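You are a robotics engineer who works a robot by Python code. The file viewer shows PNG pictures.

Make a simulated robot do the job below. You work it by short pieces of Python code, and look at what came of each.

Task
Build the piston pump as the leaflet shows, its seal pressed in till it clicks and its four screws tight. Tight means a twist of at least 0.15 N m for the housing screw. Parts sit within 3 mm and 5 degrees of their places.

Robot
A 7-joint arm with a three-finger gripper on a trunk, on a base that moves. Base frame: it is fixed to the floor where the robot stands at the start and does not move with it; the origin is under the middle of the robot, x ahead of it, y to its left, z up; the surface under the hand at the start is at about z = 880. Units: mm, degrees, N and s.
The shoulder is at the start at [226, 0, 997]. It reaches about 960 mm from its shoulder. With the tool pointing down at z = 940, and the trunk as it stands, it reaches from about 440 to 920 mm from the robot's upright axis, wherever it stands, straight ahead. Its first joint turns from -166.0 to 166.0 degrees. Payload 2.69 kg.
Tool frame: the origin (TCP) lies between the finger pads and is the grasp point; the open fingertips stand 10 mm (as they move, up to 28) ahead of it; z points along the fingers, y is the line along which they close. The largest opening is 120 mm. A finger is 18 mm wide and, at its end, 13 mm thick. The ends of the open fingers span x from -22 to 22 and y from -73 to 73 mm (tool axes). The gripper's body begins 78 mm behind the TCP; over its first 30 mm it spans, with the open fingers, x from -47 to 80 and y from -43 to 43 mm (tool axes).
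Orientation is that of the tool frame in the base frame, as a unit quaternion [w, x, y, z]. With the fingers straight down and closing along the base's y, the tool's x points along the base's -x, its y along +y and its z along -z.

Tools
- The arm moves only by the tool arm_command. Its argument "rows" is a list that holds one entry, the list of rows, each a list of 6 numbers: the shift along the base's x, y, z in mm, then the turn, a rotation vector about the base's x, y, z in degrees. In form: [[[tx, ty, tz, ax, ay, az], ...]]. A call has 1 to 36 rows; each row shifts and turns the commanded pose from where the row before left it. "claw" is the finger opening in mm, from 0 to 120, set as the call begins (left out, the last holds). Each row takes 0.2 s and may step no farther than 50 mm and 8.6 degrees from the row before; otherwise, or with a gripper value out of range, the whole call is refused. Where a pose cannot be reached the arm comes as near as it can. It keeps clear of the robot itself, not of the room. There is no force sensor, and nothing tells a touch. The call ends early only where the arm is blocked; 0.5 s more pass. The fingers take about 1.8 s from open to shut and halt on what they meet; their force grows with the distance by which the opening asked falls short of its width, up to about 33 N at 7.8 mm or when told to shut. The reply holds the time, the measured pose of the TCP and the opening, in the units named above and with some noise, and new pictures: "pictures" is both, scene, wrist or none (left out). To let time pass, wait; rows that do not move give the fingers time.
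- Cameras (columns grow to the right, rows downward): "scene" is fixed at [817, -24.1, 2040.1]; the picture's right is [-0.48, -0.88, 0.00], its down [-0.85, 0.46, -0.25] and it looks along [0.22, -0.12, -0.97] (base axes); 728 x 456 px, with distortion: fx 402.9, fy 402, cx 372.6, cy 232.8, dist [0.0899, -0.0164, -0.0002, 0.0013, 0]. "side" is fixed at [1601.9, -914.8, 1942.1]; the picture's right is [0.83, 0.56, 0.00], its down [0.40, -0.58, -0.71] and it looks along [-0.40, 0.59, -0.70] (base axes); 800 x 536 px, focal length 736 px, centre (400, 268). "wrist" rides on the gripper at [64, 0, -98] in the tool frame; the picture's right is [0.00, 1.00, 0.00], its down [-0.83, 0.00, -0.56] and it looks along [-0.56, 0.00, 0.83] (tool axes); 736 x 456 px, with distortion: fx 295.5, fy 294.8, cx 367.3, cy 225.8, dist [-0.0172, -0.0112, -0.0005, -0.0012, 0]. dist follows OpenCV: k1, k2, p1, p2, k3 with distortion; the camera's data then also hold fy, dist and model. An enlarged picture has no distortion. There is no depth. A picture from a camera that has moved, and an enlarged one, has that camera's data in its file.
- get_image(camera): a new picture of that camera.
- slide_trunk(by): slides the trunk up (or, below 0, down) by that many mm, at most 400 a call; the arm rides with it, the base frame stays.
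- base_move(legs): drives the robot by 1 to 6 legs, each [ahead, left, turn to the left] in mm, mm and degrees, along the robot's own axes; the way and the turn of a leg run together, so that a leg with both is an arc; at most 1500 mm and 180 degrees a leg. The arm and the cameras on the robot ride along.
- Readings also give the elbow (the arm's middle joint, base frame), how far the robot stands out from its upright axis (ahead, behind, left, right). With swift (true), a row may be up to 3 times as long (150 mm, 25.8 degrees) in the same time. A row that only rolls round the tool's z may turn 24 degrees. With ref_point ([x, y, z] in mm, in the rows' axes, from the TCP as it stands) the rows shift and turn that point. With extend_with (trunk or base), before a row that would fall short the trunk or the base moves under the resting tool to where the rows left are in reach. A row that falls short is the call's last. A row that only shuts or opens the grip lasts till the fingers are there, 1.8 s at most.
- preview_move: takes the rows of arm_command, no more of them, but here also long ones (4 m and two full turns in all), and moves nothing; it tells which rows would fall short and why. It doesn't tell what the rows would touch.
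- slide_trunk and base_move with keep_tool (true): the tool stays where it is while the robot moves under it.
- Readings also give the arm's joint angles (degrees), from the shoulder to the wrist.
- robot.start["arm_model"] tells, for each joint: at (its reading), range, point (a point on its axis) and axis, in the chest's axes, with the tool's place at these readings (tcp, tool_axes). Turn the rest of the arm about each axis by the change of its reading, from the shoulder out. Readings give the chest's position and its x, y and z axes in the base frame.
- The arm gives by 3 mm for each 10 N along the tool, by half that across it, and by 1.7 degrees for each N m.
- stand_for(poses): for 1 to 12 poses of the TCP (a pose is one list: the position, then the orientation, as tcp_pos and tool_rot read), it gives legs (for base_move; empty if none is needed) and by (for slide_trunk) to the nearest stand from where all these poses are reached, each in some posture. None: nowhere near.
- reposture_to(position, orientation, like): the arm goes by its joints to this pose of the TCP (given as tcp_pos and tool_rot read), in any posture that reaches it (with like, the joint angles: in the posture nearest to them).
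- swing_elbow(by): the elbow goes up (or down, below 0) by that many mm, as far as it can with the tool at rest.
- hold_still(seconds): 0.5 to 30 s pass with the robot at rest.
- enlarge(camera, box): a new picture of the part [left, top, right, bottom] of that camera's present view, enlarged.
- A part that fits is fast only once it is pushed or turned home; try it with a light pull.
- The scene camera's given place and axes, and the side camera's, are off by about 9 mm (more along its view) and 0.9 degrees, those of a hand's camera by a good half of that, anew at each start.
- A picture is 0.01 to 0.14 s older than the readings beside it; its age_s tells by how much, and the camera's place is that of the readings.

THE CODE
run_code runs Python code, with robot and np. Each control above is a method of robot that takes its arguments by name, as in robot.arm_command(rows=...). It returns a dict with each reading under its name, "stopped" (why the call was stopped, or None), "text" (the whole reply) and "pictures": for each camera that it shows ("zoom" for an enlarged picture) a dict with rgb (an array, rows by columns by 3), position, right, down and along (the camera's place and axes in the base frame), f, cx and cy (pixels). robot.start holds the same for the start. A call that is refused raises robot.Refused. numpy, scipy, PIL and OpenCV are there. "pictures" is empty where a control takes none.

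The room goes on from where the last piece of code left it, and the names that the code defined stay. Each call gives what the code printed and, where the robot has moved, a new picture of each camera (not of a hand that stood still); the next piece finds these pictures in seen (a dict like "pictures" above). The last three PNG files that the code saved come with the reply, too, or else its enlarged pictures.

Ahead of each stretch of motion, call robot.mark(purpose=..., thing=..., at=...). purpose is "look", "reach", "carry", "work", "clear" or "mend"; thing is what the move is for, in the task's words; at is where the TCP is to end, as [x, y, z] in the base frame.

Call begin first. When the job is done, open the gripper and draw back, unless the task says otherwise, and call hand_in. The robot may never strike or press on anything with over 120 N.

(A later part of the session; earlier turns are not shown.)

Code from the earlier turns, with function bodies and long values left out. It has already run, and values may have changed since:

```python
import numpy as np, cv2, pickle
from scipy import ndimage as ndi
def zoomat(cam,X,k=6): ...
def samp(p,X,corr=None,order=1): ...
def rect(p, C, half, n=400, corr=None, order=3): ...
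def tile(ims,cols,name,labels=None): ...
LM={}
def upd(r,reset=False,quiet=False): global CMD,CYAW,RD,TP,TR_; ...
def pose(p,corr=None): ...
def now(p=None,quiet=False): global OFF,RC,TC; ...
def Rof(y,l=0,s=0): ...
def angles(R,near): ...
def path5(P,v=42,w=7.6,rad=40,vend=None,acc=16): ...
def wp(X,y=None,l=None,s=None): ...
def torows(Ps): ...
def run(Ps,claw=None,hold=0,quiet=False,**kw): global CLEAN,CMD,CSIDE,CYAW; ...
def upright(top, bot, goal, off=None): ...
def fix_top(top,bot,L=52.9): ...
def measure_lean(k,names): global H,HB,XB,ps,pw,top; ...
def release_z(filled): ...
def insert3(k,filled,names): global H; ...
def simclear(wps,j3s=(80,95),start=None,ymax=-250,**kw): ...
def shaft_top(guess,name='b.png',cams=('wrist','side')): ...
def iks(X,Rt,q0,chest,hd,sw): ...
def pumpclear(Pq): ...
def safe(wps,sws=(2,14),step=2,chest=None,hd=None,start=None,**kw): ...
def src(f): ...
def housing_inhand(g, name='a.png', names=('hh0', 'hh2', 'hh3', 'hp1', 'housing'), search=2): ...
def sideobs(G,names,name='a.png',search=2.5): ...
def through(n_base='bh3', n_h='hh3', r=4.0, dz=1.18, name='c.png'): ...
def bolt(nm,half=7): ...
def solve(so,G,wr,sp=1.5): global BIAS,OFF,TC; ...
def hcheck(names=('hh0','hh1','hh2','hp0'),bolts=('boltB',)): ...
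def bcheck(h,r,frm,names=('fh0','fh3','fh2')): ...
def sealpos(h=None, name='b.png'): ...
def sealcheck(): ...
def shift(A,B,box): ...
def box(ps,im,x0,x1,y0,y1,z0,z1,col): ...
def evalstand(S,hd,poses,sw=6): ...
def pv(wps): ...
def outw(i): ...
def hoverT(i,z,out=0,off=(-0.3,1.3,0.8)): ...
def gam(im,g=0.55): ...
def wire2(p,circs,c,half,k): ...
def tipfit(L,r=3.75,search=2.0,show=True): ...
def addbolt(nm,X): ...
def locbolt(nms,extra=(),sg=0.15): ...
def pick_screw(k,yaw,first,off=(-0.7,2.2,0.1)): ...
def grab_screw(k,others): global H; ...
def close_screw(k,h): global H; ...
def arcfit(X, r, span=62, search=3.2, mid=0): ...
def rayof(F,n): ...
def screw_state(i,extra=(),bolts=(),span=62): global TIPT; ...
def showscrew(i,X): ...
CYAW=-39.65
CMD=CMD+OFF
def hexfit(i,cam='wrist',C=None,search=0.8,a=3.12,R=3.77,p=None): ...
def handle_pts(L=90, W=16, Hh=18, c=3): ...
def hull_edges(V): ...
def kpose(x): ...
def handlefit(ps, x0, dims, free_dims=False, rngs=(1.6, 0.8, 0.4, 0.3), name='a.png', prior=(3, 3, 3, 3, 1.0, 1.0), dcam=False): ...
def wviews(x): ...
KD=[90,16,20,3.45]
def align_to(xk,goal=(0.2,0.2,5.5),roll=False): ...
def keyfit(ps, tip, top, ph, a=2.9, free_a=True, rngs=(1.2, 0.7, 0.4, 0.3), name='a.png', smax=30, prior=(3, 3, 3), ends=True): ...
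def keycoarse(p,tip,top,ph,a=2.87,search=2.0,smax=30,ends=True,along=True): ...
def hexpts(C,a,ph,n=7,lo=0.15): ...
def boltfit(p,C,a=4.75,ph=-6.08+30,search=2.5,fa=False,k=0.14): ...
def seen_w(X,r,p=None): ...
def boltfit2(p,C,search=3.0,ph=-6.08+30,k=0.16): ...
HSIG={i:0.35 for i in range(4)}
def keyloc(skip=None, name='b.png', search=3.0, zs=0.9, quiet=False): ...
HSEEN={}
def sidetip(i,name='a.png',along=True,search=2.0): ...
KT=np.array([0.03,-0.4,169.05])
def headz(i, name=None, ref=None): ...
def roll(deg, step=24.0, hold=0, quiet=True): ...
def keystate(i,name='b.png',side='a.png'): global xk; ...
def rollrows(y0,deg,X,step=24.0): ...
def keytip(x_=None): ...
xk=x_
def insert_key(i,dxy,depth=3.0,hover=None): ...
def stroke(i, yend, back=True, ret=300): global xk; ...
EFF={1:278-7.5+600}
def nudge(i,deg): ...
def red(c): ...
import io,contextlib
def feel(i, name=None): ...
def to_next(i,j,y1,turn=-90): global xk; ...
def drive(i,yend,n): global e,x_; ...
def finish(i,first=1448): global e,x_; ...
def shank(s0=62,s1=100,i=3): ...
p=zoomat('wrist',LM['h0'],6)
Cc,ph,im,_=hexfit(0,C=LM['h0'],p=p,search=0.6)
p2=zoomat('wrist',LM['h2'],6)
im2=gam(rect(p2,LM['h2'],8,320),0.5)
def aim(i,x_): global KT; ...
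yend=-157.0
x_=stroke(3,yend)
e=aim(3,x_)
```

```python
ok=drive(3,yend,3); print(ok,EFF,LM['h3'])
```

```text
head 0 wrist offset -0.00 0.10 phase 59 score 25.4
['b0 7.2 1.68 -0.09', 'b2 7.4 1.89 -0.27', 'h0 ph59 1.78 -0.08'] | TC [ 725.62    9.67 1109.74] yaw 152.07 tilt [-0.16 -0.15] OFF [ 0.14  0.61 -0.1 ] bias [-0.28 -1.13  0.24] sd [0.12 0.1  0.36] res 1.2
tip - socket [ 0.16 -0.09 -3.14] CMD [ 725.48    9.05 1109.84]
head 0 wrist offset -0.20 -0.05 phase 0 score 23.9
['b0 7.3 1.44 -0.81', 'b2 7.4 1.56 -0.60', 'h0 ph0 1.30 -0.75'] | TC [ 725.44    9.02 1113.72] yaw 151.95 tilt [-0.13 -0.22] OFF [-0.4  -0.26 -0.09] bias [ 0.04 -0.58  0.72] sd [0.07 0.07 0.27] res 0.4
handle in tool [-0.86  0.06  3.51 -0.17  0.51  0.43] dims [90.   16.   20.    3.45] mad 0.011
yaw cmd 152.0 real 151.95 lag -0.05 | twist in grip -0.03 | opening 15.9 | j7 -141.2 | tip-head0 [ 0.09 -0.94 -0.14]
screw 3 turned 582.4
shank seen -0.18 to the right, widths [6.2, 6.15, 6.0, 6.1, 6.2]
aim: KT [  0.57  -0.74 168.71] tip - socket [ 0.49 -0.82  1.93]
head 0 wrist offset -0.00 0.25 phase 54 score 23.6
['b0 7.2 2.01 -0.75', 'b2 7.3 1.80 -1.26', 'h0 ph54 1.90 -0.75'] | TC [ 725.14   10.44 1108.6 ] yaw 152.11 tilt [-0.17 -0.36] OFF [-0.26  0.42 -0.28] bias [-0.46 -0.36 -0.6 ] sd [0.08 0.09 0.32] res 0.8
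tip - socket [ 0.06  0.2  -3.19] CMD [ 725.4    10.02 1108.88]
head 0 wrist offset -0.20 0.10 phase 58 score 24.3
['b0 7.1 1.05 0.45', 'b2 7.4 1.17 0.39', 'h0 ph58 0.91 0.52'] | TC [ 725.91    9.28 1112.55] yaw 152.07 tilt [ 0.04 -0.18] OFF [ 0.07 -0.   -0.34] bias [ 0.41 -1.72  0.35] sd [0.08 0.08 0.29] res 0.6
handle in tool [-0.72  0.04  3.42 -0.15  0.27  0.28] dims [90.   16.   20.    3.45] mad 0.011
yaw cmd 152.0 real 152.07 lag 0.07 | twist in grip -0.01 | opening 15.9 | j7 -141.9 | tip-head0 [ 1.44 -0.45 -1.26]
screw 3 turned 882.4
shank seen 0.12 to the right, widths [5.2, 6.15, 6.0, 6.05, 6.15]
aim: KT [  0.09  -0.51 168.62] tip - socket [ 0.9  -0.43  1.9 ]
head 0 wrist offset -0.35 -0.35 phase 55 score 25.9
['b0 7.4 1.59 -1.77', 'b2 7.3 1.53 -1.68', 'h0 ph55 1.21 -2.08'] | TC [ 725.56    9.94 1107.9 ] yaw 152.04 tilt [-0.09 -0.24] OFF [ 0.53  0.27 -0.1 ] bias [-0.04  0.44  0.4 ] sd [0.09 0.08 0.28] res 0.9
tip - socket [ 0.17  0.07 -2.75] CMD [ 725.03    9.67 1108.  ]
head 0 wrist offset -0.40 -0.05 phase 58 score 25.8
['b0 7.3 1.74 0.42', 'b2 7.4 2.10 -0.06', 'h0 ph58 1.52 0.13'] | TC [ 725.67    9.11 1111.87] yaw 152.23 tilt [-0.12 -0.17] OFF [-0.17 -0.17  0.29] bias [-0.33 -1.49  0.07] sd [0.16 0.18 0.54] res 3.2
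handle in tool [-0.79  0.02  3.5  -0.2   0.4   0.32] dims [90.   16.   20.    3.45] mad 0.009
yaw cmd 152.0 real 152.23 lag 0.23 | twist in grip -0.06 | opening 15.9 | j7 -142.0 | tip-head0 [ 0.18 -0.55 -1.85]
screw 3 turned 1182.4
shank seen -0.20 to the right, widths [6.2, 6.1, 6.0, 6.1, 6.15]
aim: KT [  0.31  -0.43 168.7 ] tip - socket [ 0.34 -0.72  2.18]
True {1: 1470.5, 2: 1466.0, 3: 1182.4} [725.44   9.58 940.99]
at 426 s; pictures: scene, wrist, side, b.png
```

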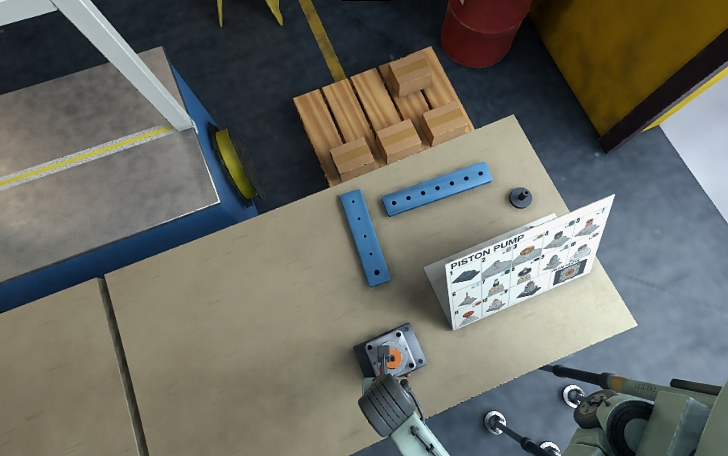

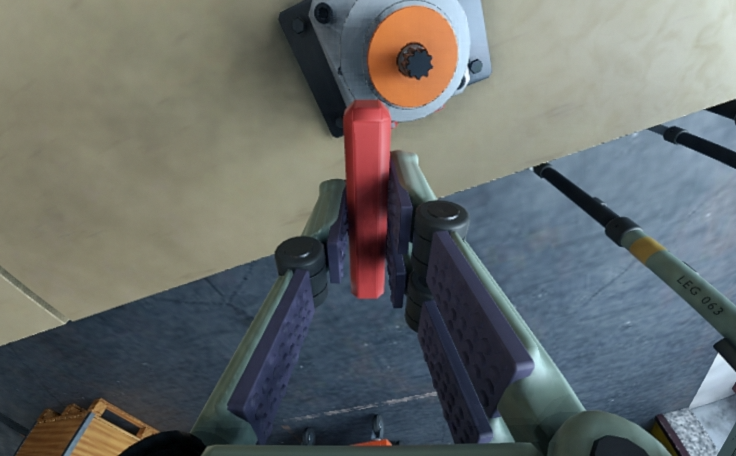

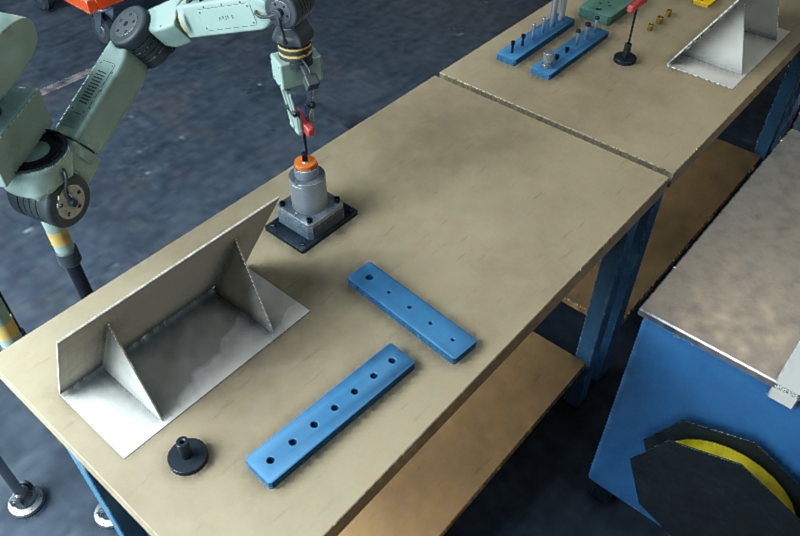

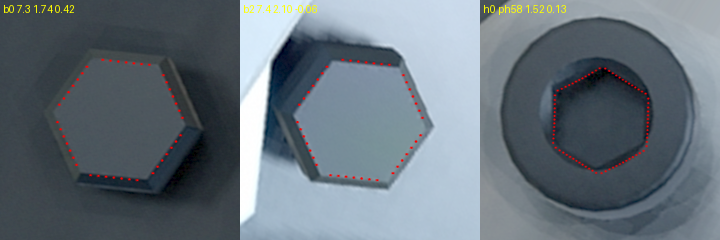

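```python
t_=finish(3); print(t_,RD['joint angles'])
```

```text
head 0 wrist offset -0.45 -0.20 phase 58 score 25.9
['b0 7.3 0.84 -1.59', 'b2 7.3 0.96 -1.35', 'h0 ph58 0.45 -1.67'] | TC [ 725.35   10.9  1106.18] yaw 151.97 tilt [-0.13 -0.41] OFF [-0.19  0.97 -0.22] bias [0.65 0.2  0.78] sd [0.08 0.07 0.27] res 1.0
tip - socket [-0.01  0.33 -3.51] CMD [ 725.54    9.92 1106.4 ]
head 0 wrist offset -0.15 -0.20 phase 2 score 32.1
['b0 7.2 0.12 0.24', 'b3 6.5 0.33 0.36', 'h0 ph2 0.08 0.10'] | TC [ 725.36    8.77 1104.9 ] yaw -122.10 tilt [0.16 0.02] OFF [-0.48 -0.51 -0.41] bias [ 1.26 -1.53  0.8 ] sd [0.08 0.1  0.46] res 0.8
handle in tool [-0.75  0.02  3.51 -0.55  0.35  0.09] dims [90.   16.   20.    3.45] mad 0.014
yaw cmd -122.6 real -122.10 lag 0.50 | twist in grip -0.41 | opening 16.0 | j7 128.5 | tip-head0 [ 0.2  -0.28 -8.9 ]
screw 3 turned 1448.0
turned 1448.0 yaw -122.6 | wrist lag 0.50 | twist 0.39 (coarse 0.6) | opening 16.0 | handle [-0.75  0.03  3.5  -0.55  0.36  0.08] 
(np.float64(0.38841560782835705), 0.4975291241504749, 16.0) [-66.9, 112.2, 67.9, 81.8, -110.9, -113.4, 128.5]
at 430 s; pictures: scene, wrist, side, b.png
```

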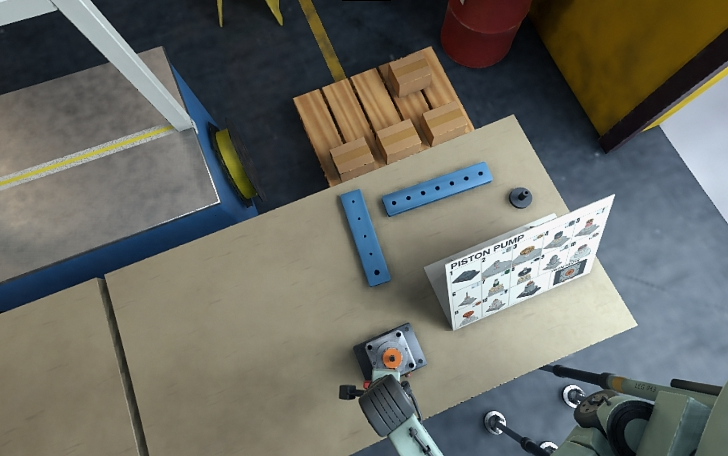

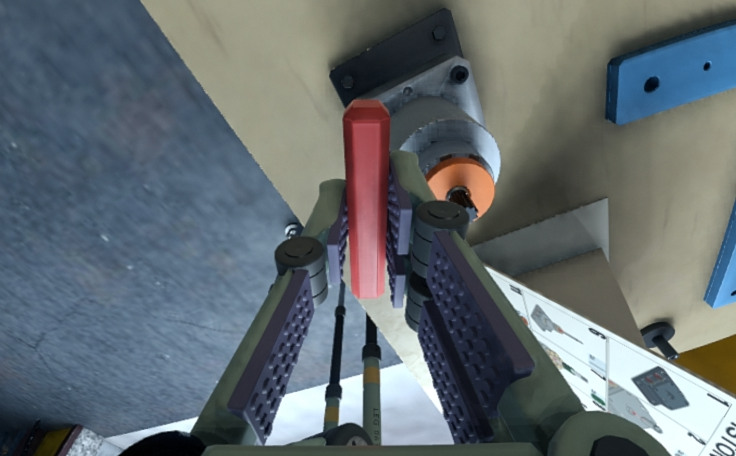

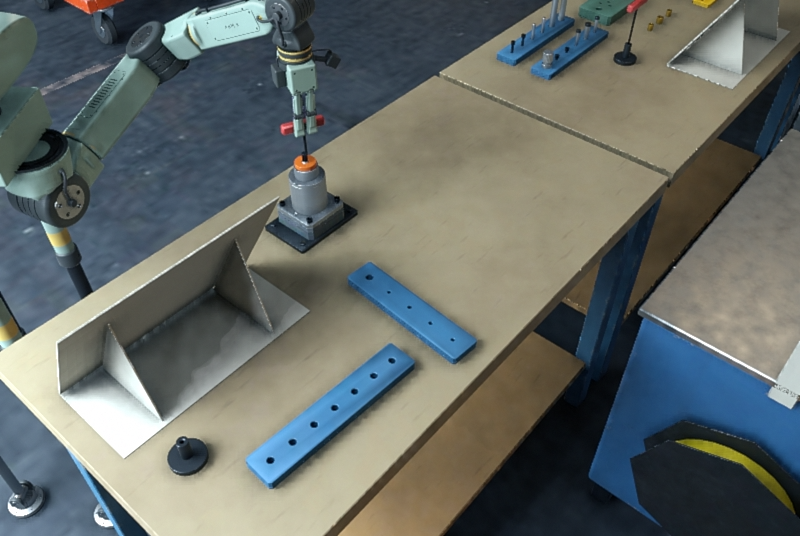

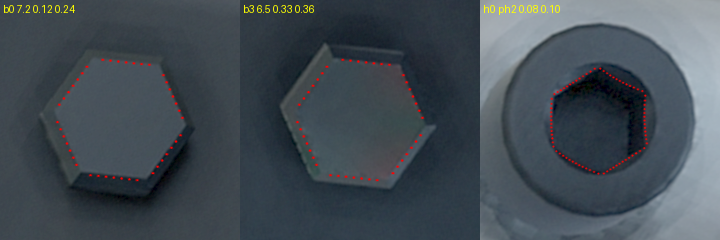

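```python
t_=nudge(3,18); print(t_,RD['joint angles'])
```

```text
turned 1466.0 yaw -140.6 | wrist lag 0.95 | twist 1.05 (coarse 1.2) | opening 16.0 | handle [-0.66 -0.01  3.51 -1.21  0.26  0.16] 
(np.float64(1.052632832916705), 0.9476041589344391, 16.0) [-65.9, 111.0, 66.4, 81.4, -109.4, -115.1, 145.5]
at 431 s; pictures: scene, wrist, side, 2593_zoom.png, 2595_zoom.png, 2597_zoom.png
```

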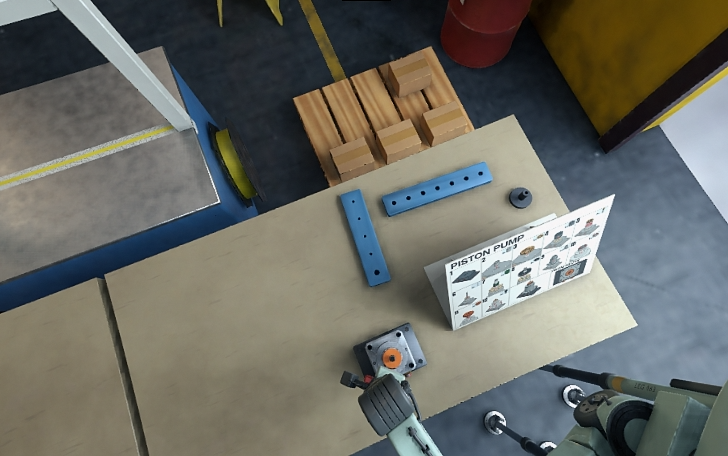

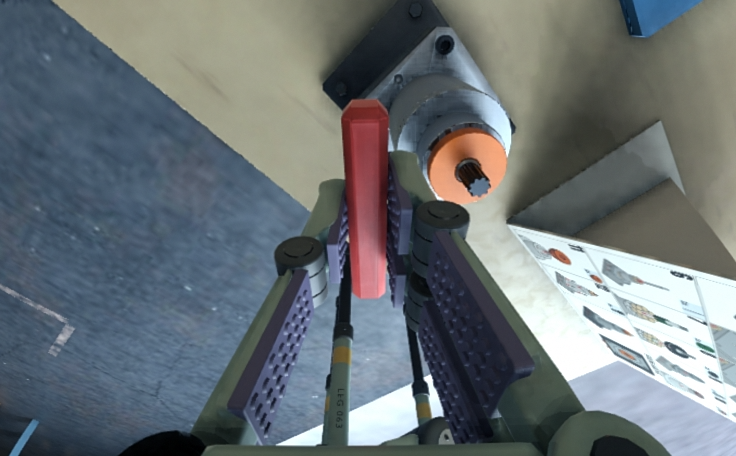

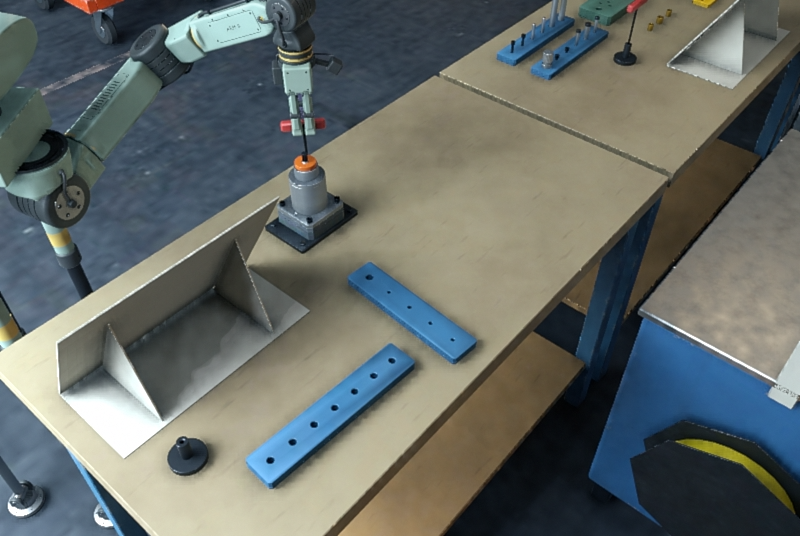

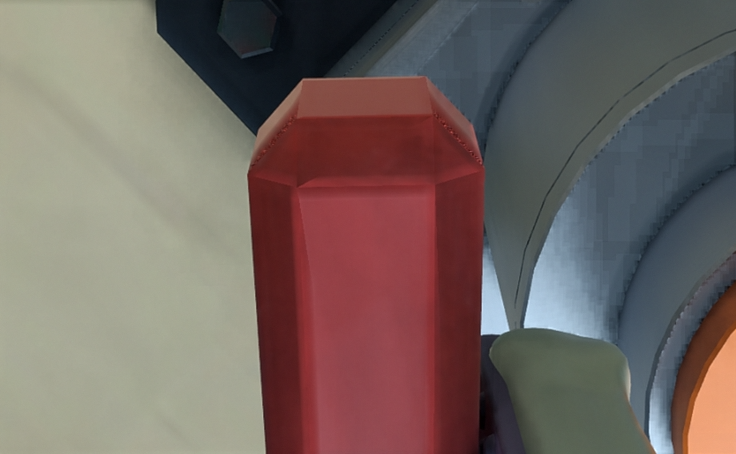

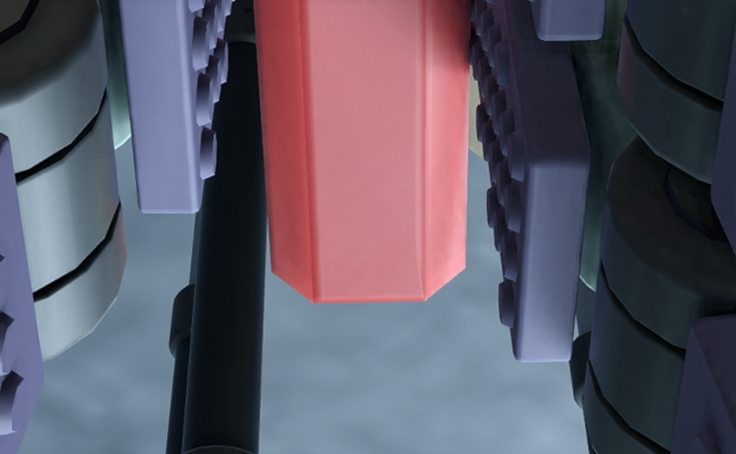

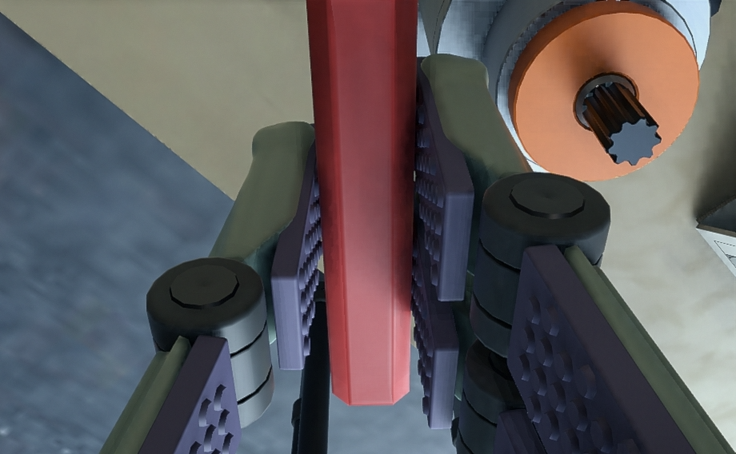

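```python
LM['h3'][2]=940.1
def pv(y1,y2):
    g=np.r_[LM['h0'][:2],1116.]
    c=CMD.copy()
    rows=[[0,0,11,0,0,0],[0,0,0,0,0,(y1-CYAW)/2],[0,0,0,0,0,(y1-CYAW)/2],list(np.r_[g[:2]-c[:2],0,0,0,0]),[0,0,-7,0,0,(y2-y1)/2],[0,0,0,0,0,(y2-y1)/2]]
    print(y1,y2,robot.preview_move(rows=[[list(map(float,r)) for r in rows]])['text'][:400])
pv(119,-158); pv(119,-164); pv(179,-150)
```

```text
119 -158 every row is in reach
119 -164 every row is in reach
179 -150 every row is in reach
at 431 s; pictures: scene, wrist, side
```

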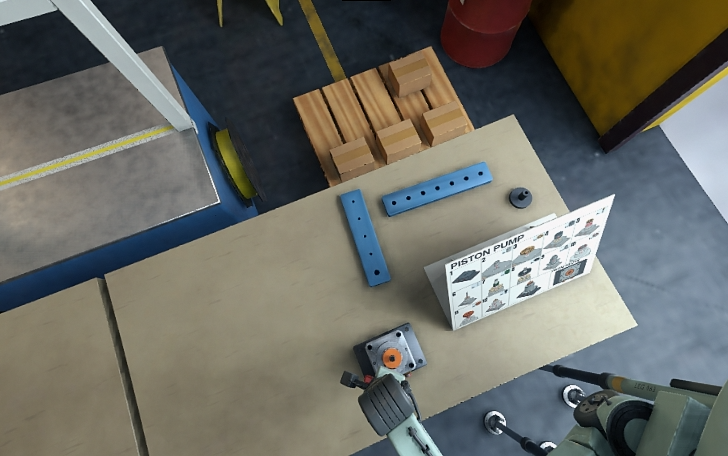

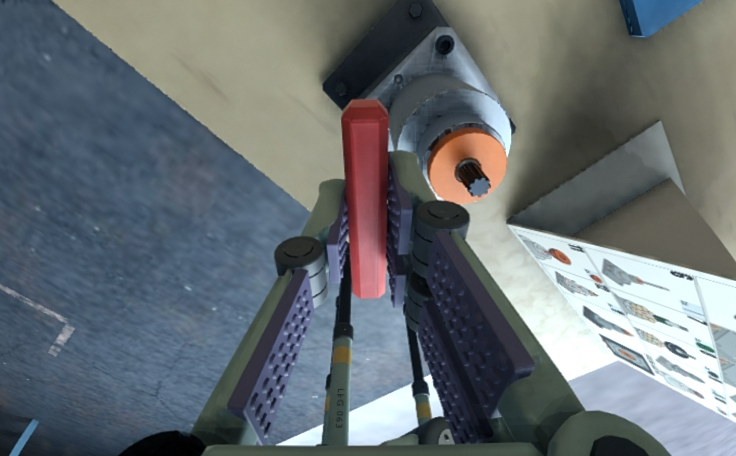

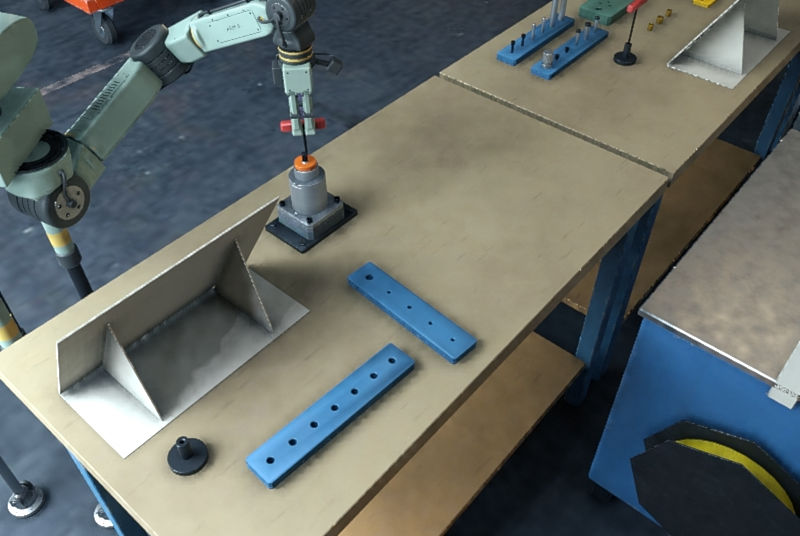

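```python
keyloc(skip=3,name='c.png')
print(HSEEN[0][2])
x_=to_next(3,0,119.3); e=aim(0,x_); EFF[0]=0
print(RD['joint angles'],CMD,TC)
```

```text
head 0 wrist offset -0.15 0.05 phase 1 score 32.0
['b0 7.0 1.71 0.03', 'b3 6.7 1.77 0.03', 'h0 ph1 1.59 0.08'] | TC [ 726.07    9.48 1104.79] yaw -139.61 tilt [-0.06 -0.18] OFF [ 0.23  0.2  -0.52] bias [-0.23 -1.32  0.49] sd [0.07 0.07 0.42] res 0.3
1
head 1 wrist offset -0.10 0.20 phase 21 score 39.1
['b2 7.3 0.33 -2.10', 'h1 ph21 0.23 -1.90'] | TC [ 807.5     0.39 1115.26] yaw 119.61 tilt [-0.14 -0.08] OFF [ 0.36  0.41 -1.14] bias [1.2  0.79 0.36] sd [0.31 0.14 0.75] res 0.5
handle in tool [-0.71  0.08  3.52 -0.29  0.29  0.46] dims [90.   16.   20.    3.45] mad 0.012
yaw cmd 119.3 real 119.61 lag 0.31 | twist in grip -0.15 | opening 15.9 | j7 -110.0 | tip-head0 [ 0.59 -0.79  1.46] | head rim z 944.65 (9.4)
side: tip seen -0.40 to the right, 0.00 higher; l in tool [-0.2  -0.98]
aim: KT [  0.18  -0.65 168.72] tip - socket [ 0.72 -0.57  1.43]
[-53.8, 120.6, 81.5, 67.7, -116.6, -108.1, -110.0] [ 807.15   -0.03 1116.4 ] [ 807.5     0.39 1115.26]
at 436 s; pictures: scene, wrist, side, c.png, b.png, a.png
```

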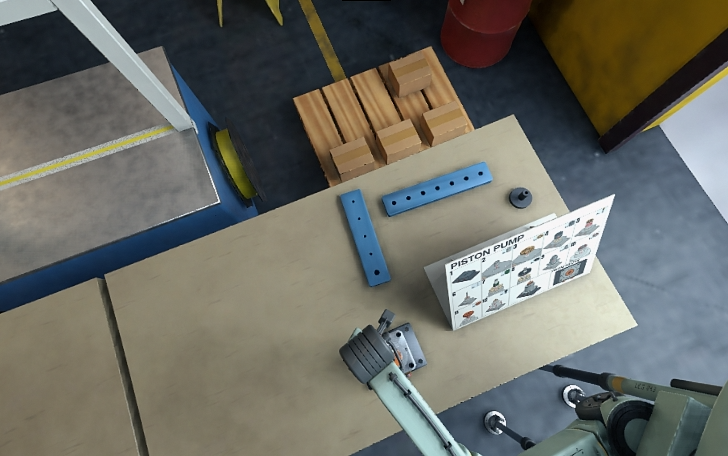

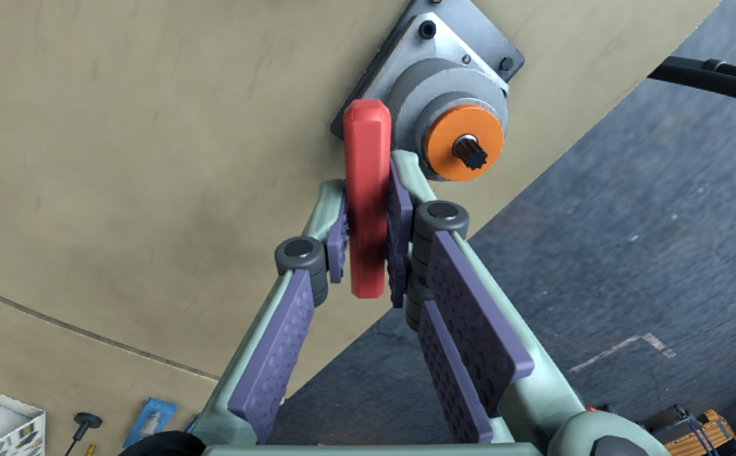

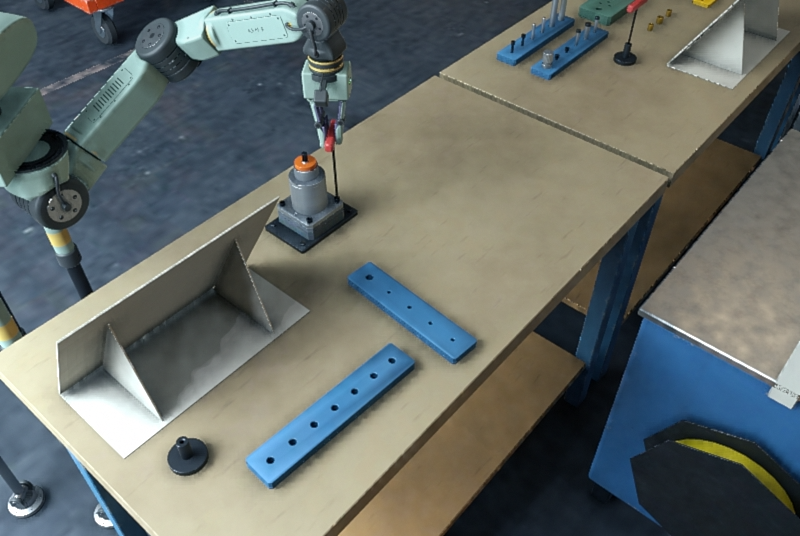

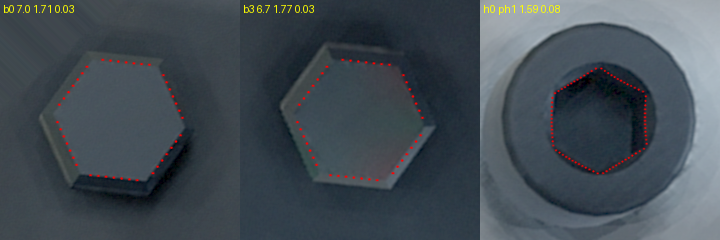

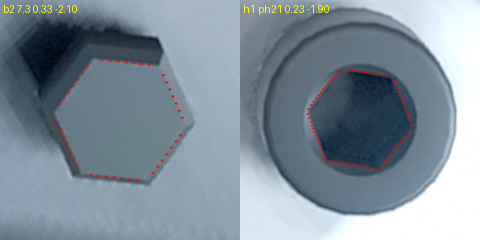

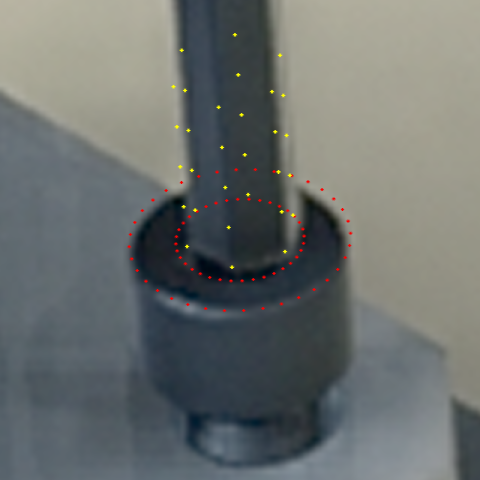

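```python
for k in range(3):
    keyloc(skip=0,name=None,zs=0.6); print(TP)
e=aim(0,x_)
```

```text
head 1 wrist offset -0.10 0.20 phase 21 score 39.3
['b2 7.3 0.33 -2.10', 'h1 ph21 0.23 -1.90'] | TC [ 807.49    0.38 1115.23] yaw 119.61 tilt [-0.14 -0.08] OFF [ 0.35  0.41 -1.16] bias [1.19 0.78 0.33] sd [0.24 0.13 0.55] res 0.5
[ 806.3   -0.4 1114.9]
head 1 wrist offset -0.10 0.20 phase 22 score 39.2
['b2 7.3 0.33 -2.10', 'h1 ph22 0.23 -1.90'] | TC [ 807.49    0.38 1115.23] yaw 119.61 tilt [-0.14 -0.08] OFF [ 0.35  0.41 -1.16] bias [1.19 0.78 0.33] sd [0.24 0.13 0.55] res 0.5
[ 806.3   -0.4 1114.9]
head 1 wrist offset -0.10 0.20 phase 21 score 39.1
['b2 7.3 0.33 -2.10', 'h1 ph21 0.23 -1.90'] | TC [ 807.49    0.38 1115.23] yaw 119.61 tilt [-0.14 -0.08] OFF [ 0.35  0.41 -1.16] bias [1.19 0.78 0.33] sd [0.24 0.13 0.55] res 0.5
[ 806.3   -0.4 1114.9]
side: tip seen -0.40 to the right, 0.00 higher; l in tool [-0.2  -0.98]
aim: KT [  0.18  -0.65 168.72] tip - socket [ 0.71 -0.58  1.41]
at 436 s; pictures: a.png
```

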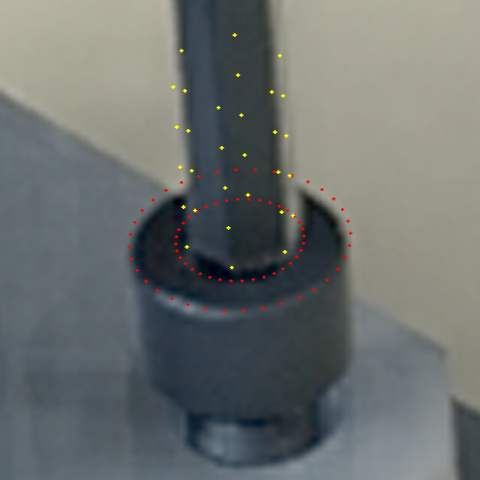

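```python
e=insert_key(0,np.array([-0.7,0.5]),depth=3.3)
x_=keystate(0); dl=sidetip(0,along=False,search=0.9); print(TP,CMD)
```

```text
head 1 wrist offset -0.00 0.05 phase 20 score 39.5
['b2 7.2 0.30 -0.63', 'h1 ph20 0.30 -0.58'] | TC [ 806.7     1.22 1112.  ] yaw 119.47 tilt [-0.06 -0.19] OFF [0.26 0.75 0.31] bias [ 1.2  -0.68  0.3 ] sd [0.31 0.14 0.73] res 0.1
tip - socket [ 0.16 -0.07 -1.82] CMD [ 806.45    0.47 1111.69]
head 1 wrist offset -0.00 0.10 phase 21 score 39.7
['b2 7.2 0.30 -0.66', 'h1 ph21 0.30 -0.56'] | TC [ 806.7     1.25 1112.  ] yaw 119.47 tilt [-0.06 -0.19] OFF [0.25 0.77 0.3 ] bias [ 1.2  -0.65  0.3 ] sd [0.31 0.14 0.73] res 0.3
handle in tool [-0.72  0.08  3.55 -0.26  0.27  0.52] dims [90.   16.   20.    3.45] mad 0.013
yaw cmd 119.3 real 119.47 lag 0.17 | twist in grip -0.12 | opening 15.9 | j7 -110.0 | tip-head0 [ 0.16 -0.05 -1.83] | head rim z 944.70 (9.7)
side: tip seen -0.40 to the right, 0.00 higher; l in tool [-0.2  -0.98]
[ 805.5    1.9 1111.7] [ 806.45    0.47 1111.69]
at 437 s; pictures: scene, wrist, side, b.png, a.png
```

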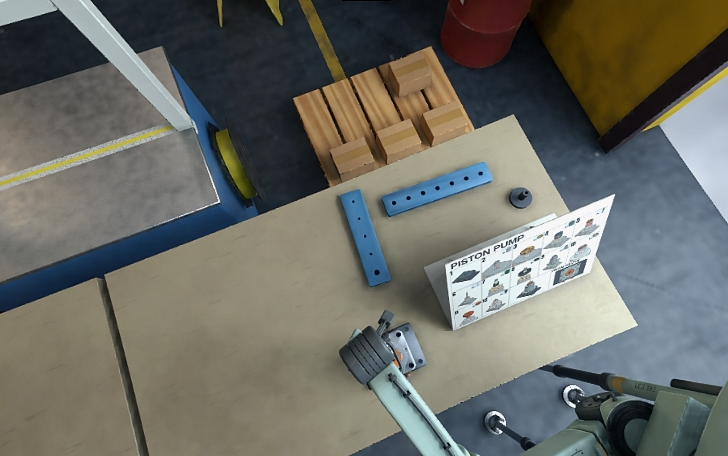

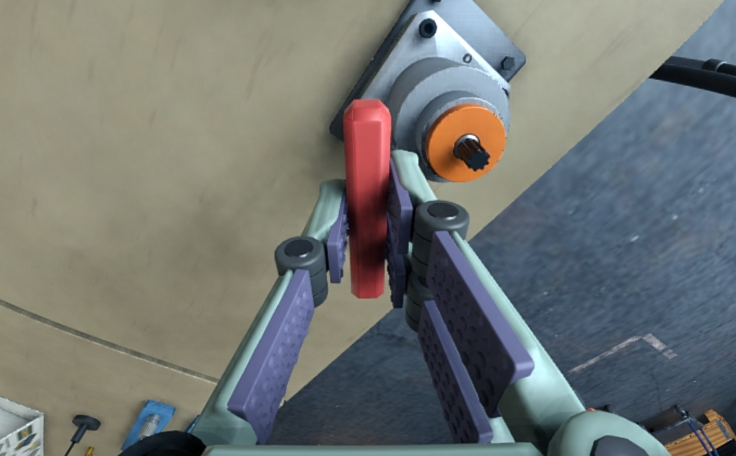

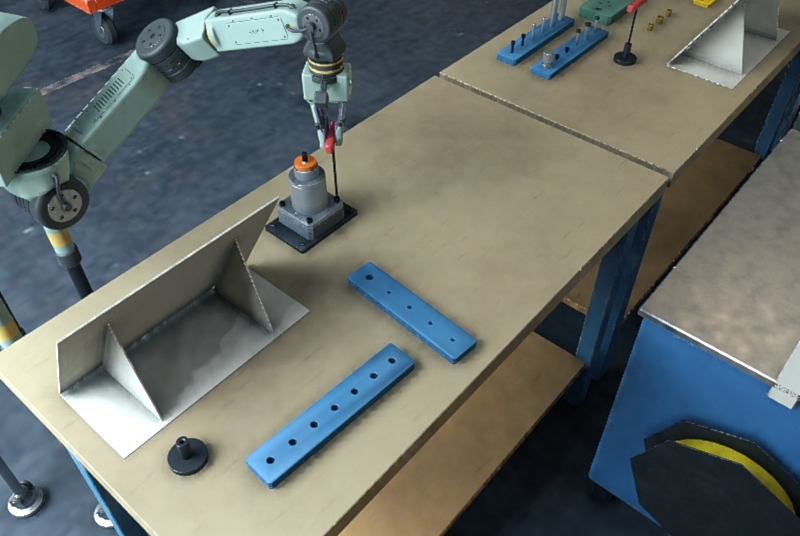

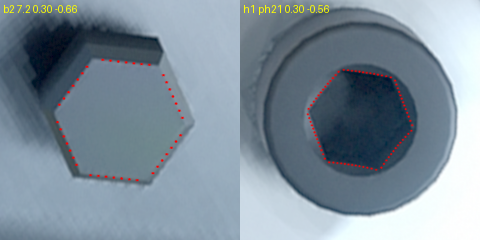

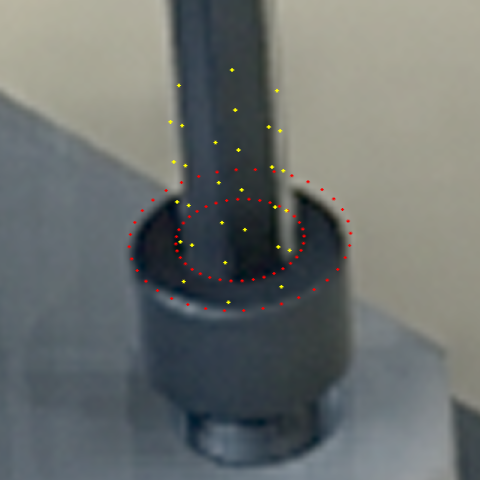

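```python
import glob,os
p=zoomat('side',TC+RC@xk[:3],6)
xs_=handlefit([p],x_[:6],KD,name='a.png',prior=(0.3,0.3,3,0.1,0.1,0.1))
print(xs_[:3]-x_[:3])
print(sorted(os.listdir('.'))[-10:])
```

```text
handle in tool [-0.69  0.42  3.92 -0.36  0.4   0.5 ] dims [90.   16.   20.    3.45] mad 0.081
[0.02 0.35 0.37]
['lib3.py', 'lib4.py', 'lib5.py', 'lib6.py', 'lib7.py', 'lib8.py', 'lib9.py', 'now.json', 'pics', 'printed.txt']
at 437 s; pictures: a.png
```

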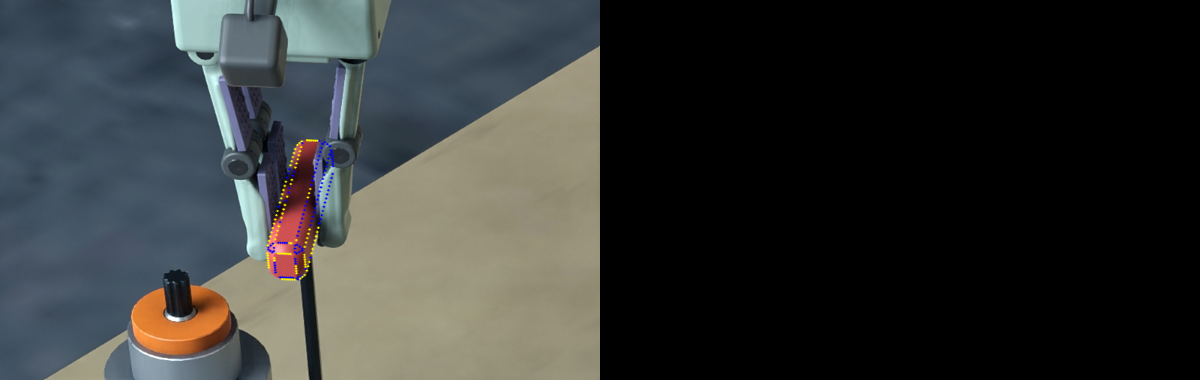

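```python
yend=-158.0; TC=TC+[0,0,-0.37]
z0=headz(0)[0]
x_=stroke(0,yend); e=aim(0,x_); print(z0,RD['joint angles'],LM['h0'])
```

```text
head 1 wrist offset -0.45 -0.05 phase 20 score 38.1
['b0 5.6 0.87 -1.44', 'b1 7.5 0.51 -2.07', 'h1 ph20 0.24 -1.80'] | TC [ 808.01    1.2  1114.16] yaw 151.07 tilt [-0.14 -0.13] OFF [ 0.58  0.6  -0.67] bias [ 0.61  0.4  -1.04] sd [0.15 0.07 0.33] res 1.9
handle in tool [-0.75  0.03  3.47 -0.21  0.44  0.29] dims [90.   16.   20.    3.45] mad 0.013
yaw cmd 151.0 real 151.07 lag 0.07 | twist in grip -0.07 | opening 15.9 | j7 -141.3 | tip-head0 [1.03 0.41 0.33] | head rim z 943.75 (12.0)
screw 0 turned 268.3
side: tip seen -0.20 to the right, 0.00 higher; l in tool [ 0.34 -0.94]
aim: KT [  0.48  -0.35 168.67] tip - socket [1.15 0.01 1.54]
944.6999999999866 [-53.8, 121.2, 82.6, 67.8, -117.4, -107.4, -141.3] [807.03   0.89 943.95]
at 443 s; pictures: scene, wrist, side, b.png, a.png
```

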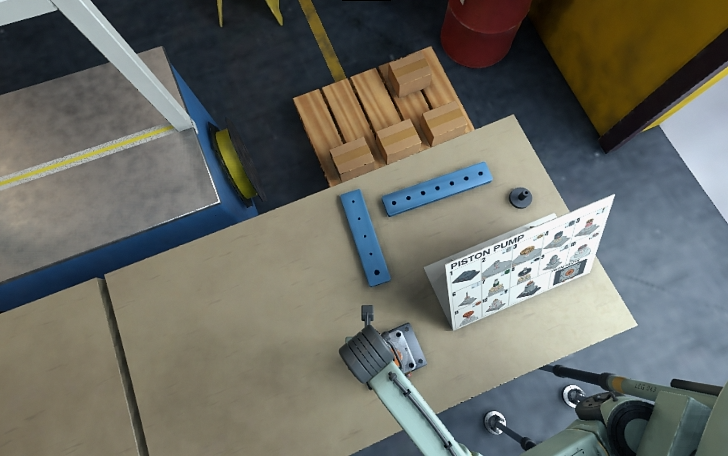

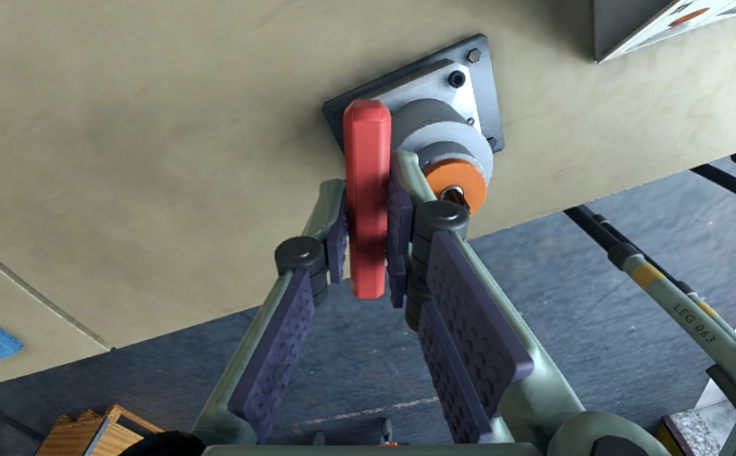

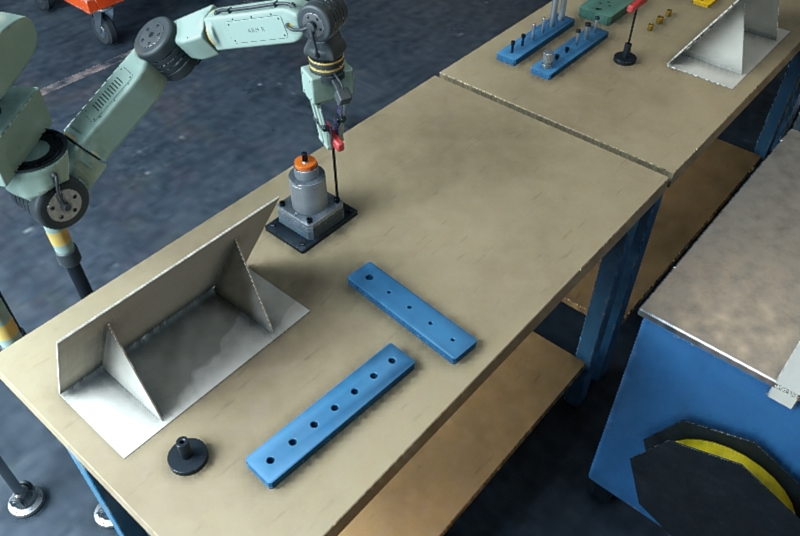

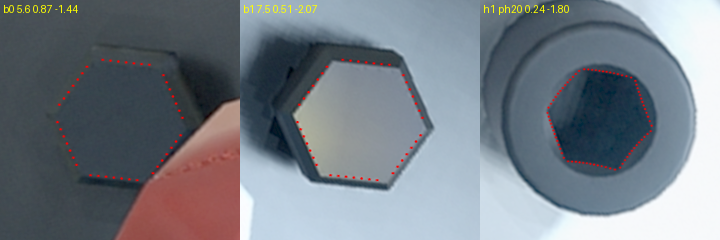

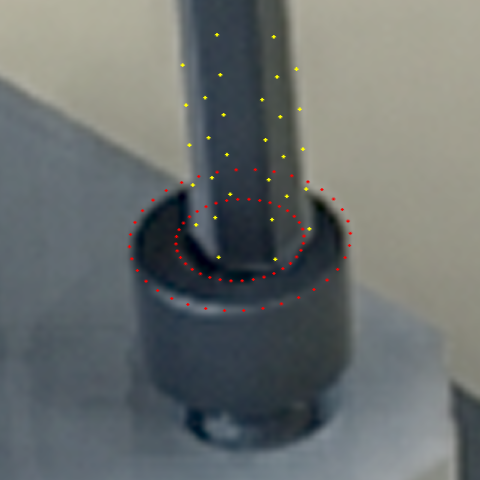

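```python
ok=drive(0,yend,3); print(ok,EFF,LM['h0'],RD['joint angles'])
```

```text
head 1 wrist offset -0.20 0.15 phase 20 score 37.1
['b0 6.0 0.60 -0.93', 'b1 7.5 0.81 -0.81', 'h1 ph20 0.50 -0.72'] | TC [ 806.17    1.08 1109.27] yaw 151.08 tilt [-0.05 -0.16] OFF [-0.23  0.49 -1.01] bias [ 0.87 -0.42  0.57] sd [0.12 0.07 0.3 ] res 1.2
tip - socket [-0.42 -0.21 -3.34] CMD [ 806.4     0.59 1110.29]
head 1 wrist offset -0.35 0.05 phase 21 score 36.2
['b0 5.8 1.44 -1.26', 'b1 7.5 1.50 -1.41', 'h1 ph21 1.12 -1.29'] | TC [ 807.29    1.42 1114.42] yaw 151.10 tilt [-0.   -0.22] OFF [-0.14  0.83 -0.04] bias [-0.01  0.02  0.02] sd [0.1  0.07 0.31] res 0.9
handle in tool [-0.67  0.02  3.5  -0.2   0.19  0.25] dims [90.   16.   20.    3.45] mad 0.013
yaw cmd 151.0 real 151.10 lag 0.10 | twist in grip -0.06 | opening 15.9 | j7 -140.8 | tip-head0 [ 0.84 -0.05  0.66] | head rim z 942.75 (10.5)
screw 0 turned 568.3
side: tip seen 0.10 to the right, 0.00 higher; l in tool [ 0.34 -0.94]
aim: KT [ -0.1   -0.44 168.7 ] tip - socket [0.37 0.31 2.82]
head 1 wrist offset -0.30 0.10 phase 20 score 37.8
['b0 5.9 1.08 -1.17', 'b1 7.4 0.99 -1.05', 'h1 ph20 0.74 -1.01'] | TC [ 807.32    0.51 1108.52] yaw 151.02 tilt [-0.13 -0.13] OFF [ 0.23  0.2  -0.12] bias [ 0.52 -0.19  0.52] sd [0.1  0.07 0.3 ] res 0.8
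tip - socket [ 0.03 -0.34 -3.08] CMD [ 807.1     0.31 1108.64]
head 1 wrist offset -0.40 0.30 phase 21 score 38.5
['b0 5.8 2.25 -2.07', 'b1 7.5 1.92 -1.95', 'h1 ph21 1.68 -1.71'] | TC [ 807.03    1.7  1111.22] yaw 151.08 tilt [-0.04 -0.35] OFF [-0.4   1.11 -1.32] bias [-0.47  0.7   0.52] sd [0.15 0.07 0.31] res 2.4
handle in tool [-0.76  0.1   3.52 -0.15  0.43  0.46] dims [90.   16.   20.    3.45] mad 0.014
yaw cmd 151.0 real 151.08 lag 0.08 | twist in grip -0.01 | opening 15.9 | j7 -141.5 | tip-head0 [ 0.01  0.21 -2.58] | head rim z 941.70 (10.7)
screw 0 turned 868.3
side: tip seen 0.00 to the right, 0.00 higher; l in tool [ 0.34 -0.94]
aim: KT [  0.48  -0.89 168.72] tip - socket [0.74 0.32 0.61]
head 1 wrist offset -0.30 -0.00 phase 21 score 38.3
['b0 5.6 0.63 -0.54', 'b1 7.5 0.75 -0.81', 'h1 ph21 0.39 -0.67'] | TC [ 806.53    0.55 1107.99] yaw 151.05 tilt [-0.12 -0.17] OFF [-0.23  0.25 -0.95] bias [ 0.73 -0.65 -0.21] sd [0.11 0.07 0.31] res 0.9
tip - socket [-0.01 -0.29 -2.63] CMD [ 806.77    0.3  1108.94]
head 1 wrist offset -0.20 0.25 phase 20 score 38.0
['b0 5.8 1.71 -1.59', 'b1 7.5 1.77 -1.41', 'h1 ph20 1.54 -1.25'] | TC [ 807.35    1.7  1111.49] yaw 151.06 tilt [-0.2  -0.22] OFF [-0.09  1.11 -0.91] bias [-0.15  0.2   0.69] sd [0.09 0.07 0.31] res 0.6
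handle in tool [-0.74  0.06  3.56 -0.17  0.34  0.34] dims [90.   16.   20.    3.45] mad 0.012
yaw cmd 151.0 real 151.06 lag 0.06 | twist in grip -0.03 | opening 15.9 | j7 -141.3 | tip-head0 [ 0.58  0.71 -2.33] | head rim z 940.65 (12.4)
screw 0 turned 1168.3
side: tip seen 0.05 to the right, 0.00 higher; l in tool [ 0.34 -0.94]
aim: KT [  0.24  -0.63 168.76] tip - socket [0.25 0.6  1.88]
True {1: 1470.5, 2: 1466.0, 3: 1466.0, 0: 1168.3} [807.03   0.89 940.85] [-53.9, 120.7, 82.3, 68.0, -116.9, -107.5, -141.3]
at 468 s; pictures: scene, wrist, side, b.png, a.png
```

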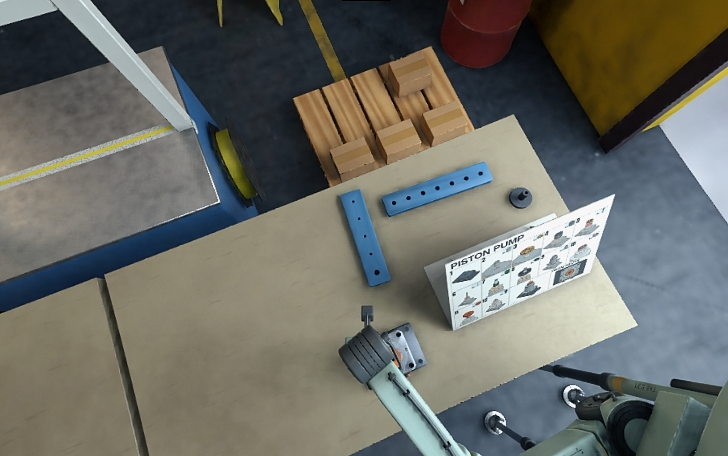

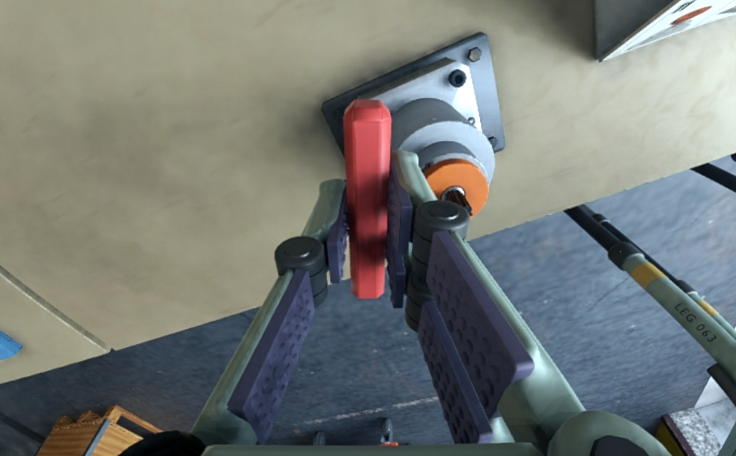

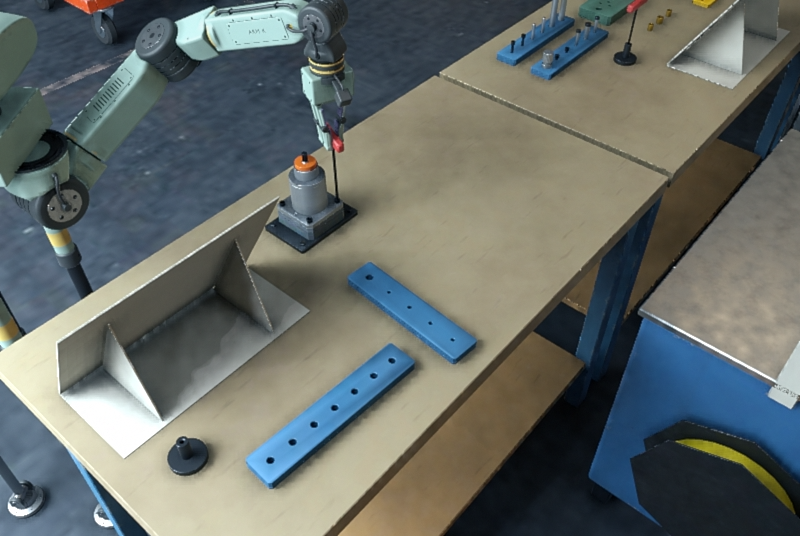

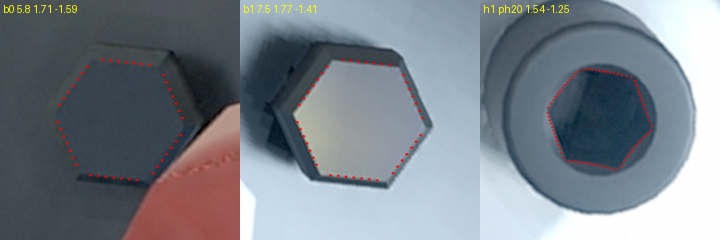

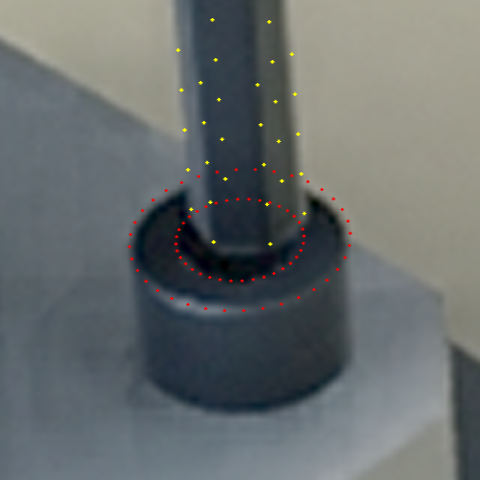

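```python
t_=finish(0); print(t_,RD['joint angles'])
```

```text
head 1 wrist offset -0.35 0.15 phase 20 score 37.1
['b0 5.9 1.44 -1.32', 'b1 7.6 1.26 -1.29', 'h1 ph20 1.00 -1.16'] | TC [ 807.09    0.69 1106.74] yaw 150.90 tilt [-0.21 -0.13] OFF [-0.12  0.64 -0.77] bias [ 0.19 -0.01  0.34] sd [0.12 0.07 0.3 ] res 1.2
tip - socket [-0.05 -0.14 -2.86] CMD [ 807.21    0.05 1107.51]
head 3 wrist offset -0.20 -0.00 phase 50 score 43.2
['b0 7.0 1.05 -0.33', 'b3 6.7 1.02 0.00', 'h3 ph50 0.83 -0.17'] | TC [ 807.43    1.05 1105.25] yaw -137.33 tilt [ 0.02 -0.3 ] OFF [ 0.    0.46 -0.53] bias [ 0.43 -1.15  0.15] sd [0.14 0.16 0.43] res 1.7
handle in tool [-0.74  0.03  3.6  -0.4   0.29  0.02] dims [90.   16.   20.    3.45] mad 0.014
yaw cmd -137.7 real -137.33 lag 0.37 | twist in grip -0.26 | opening 15.9 | j7 143.0 | tip-head0 [ 0.21 -0.08 -8.61] | head rim z 939.70 (11.8)
screw 0 turned 1448.0
turned 1448.0 yaw -137.7 | wrist lag 0.52 | twist 0.25 (coarse 0.4) | opening 15.9 | handle [-0.74  0.04  3.62 -0.41  0.27  0.11] | rim 939.70
(np.float64(0.2501838675944601), 0.515194947252752, 15.9) [-51.8, 110.9, 69.2, 69.0, -104.0, -115.9, 143.0]
at 473 s; pictures: scene, wrist, side, b.png
```

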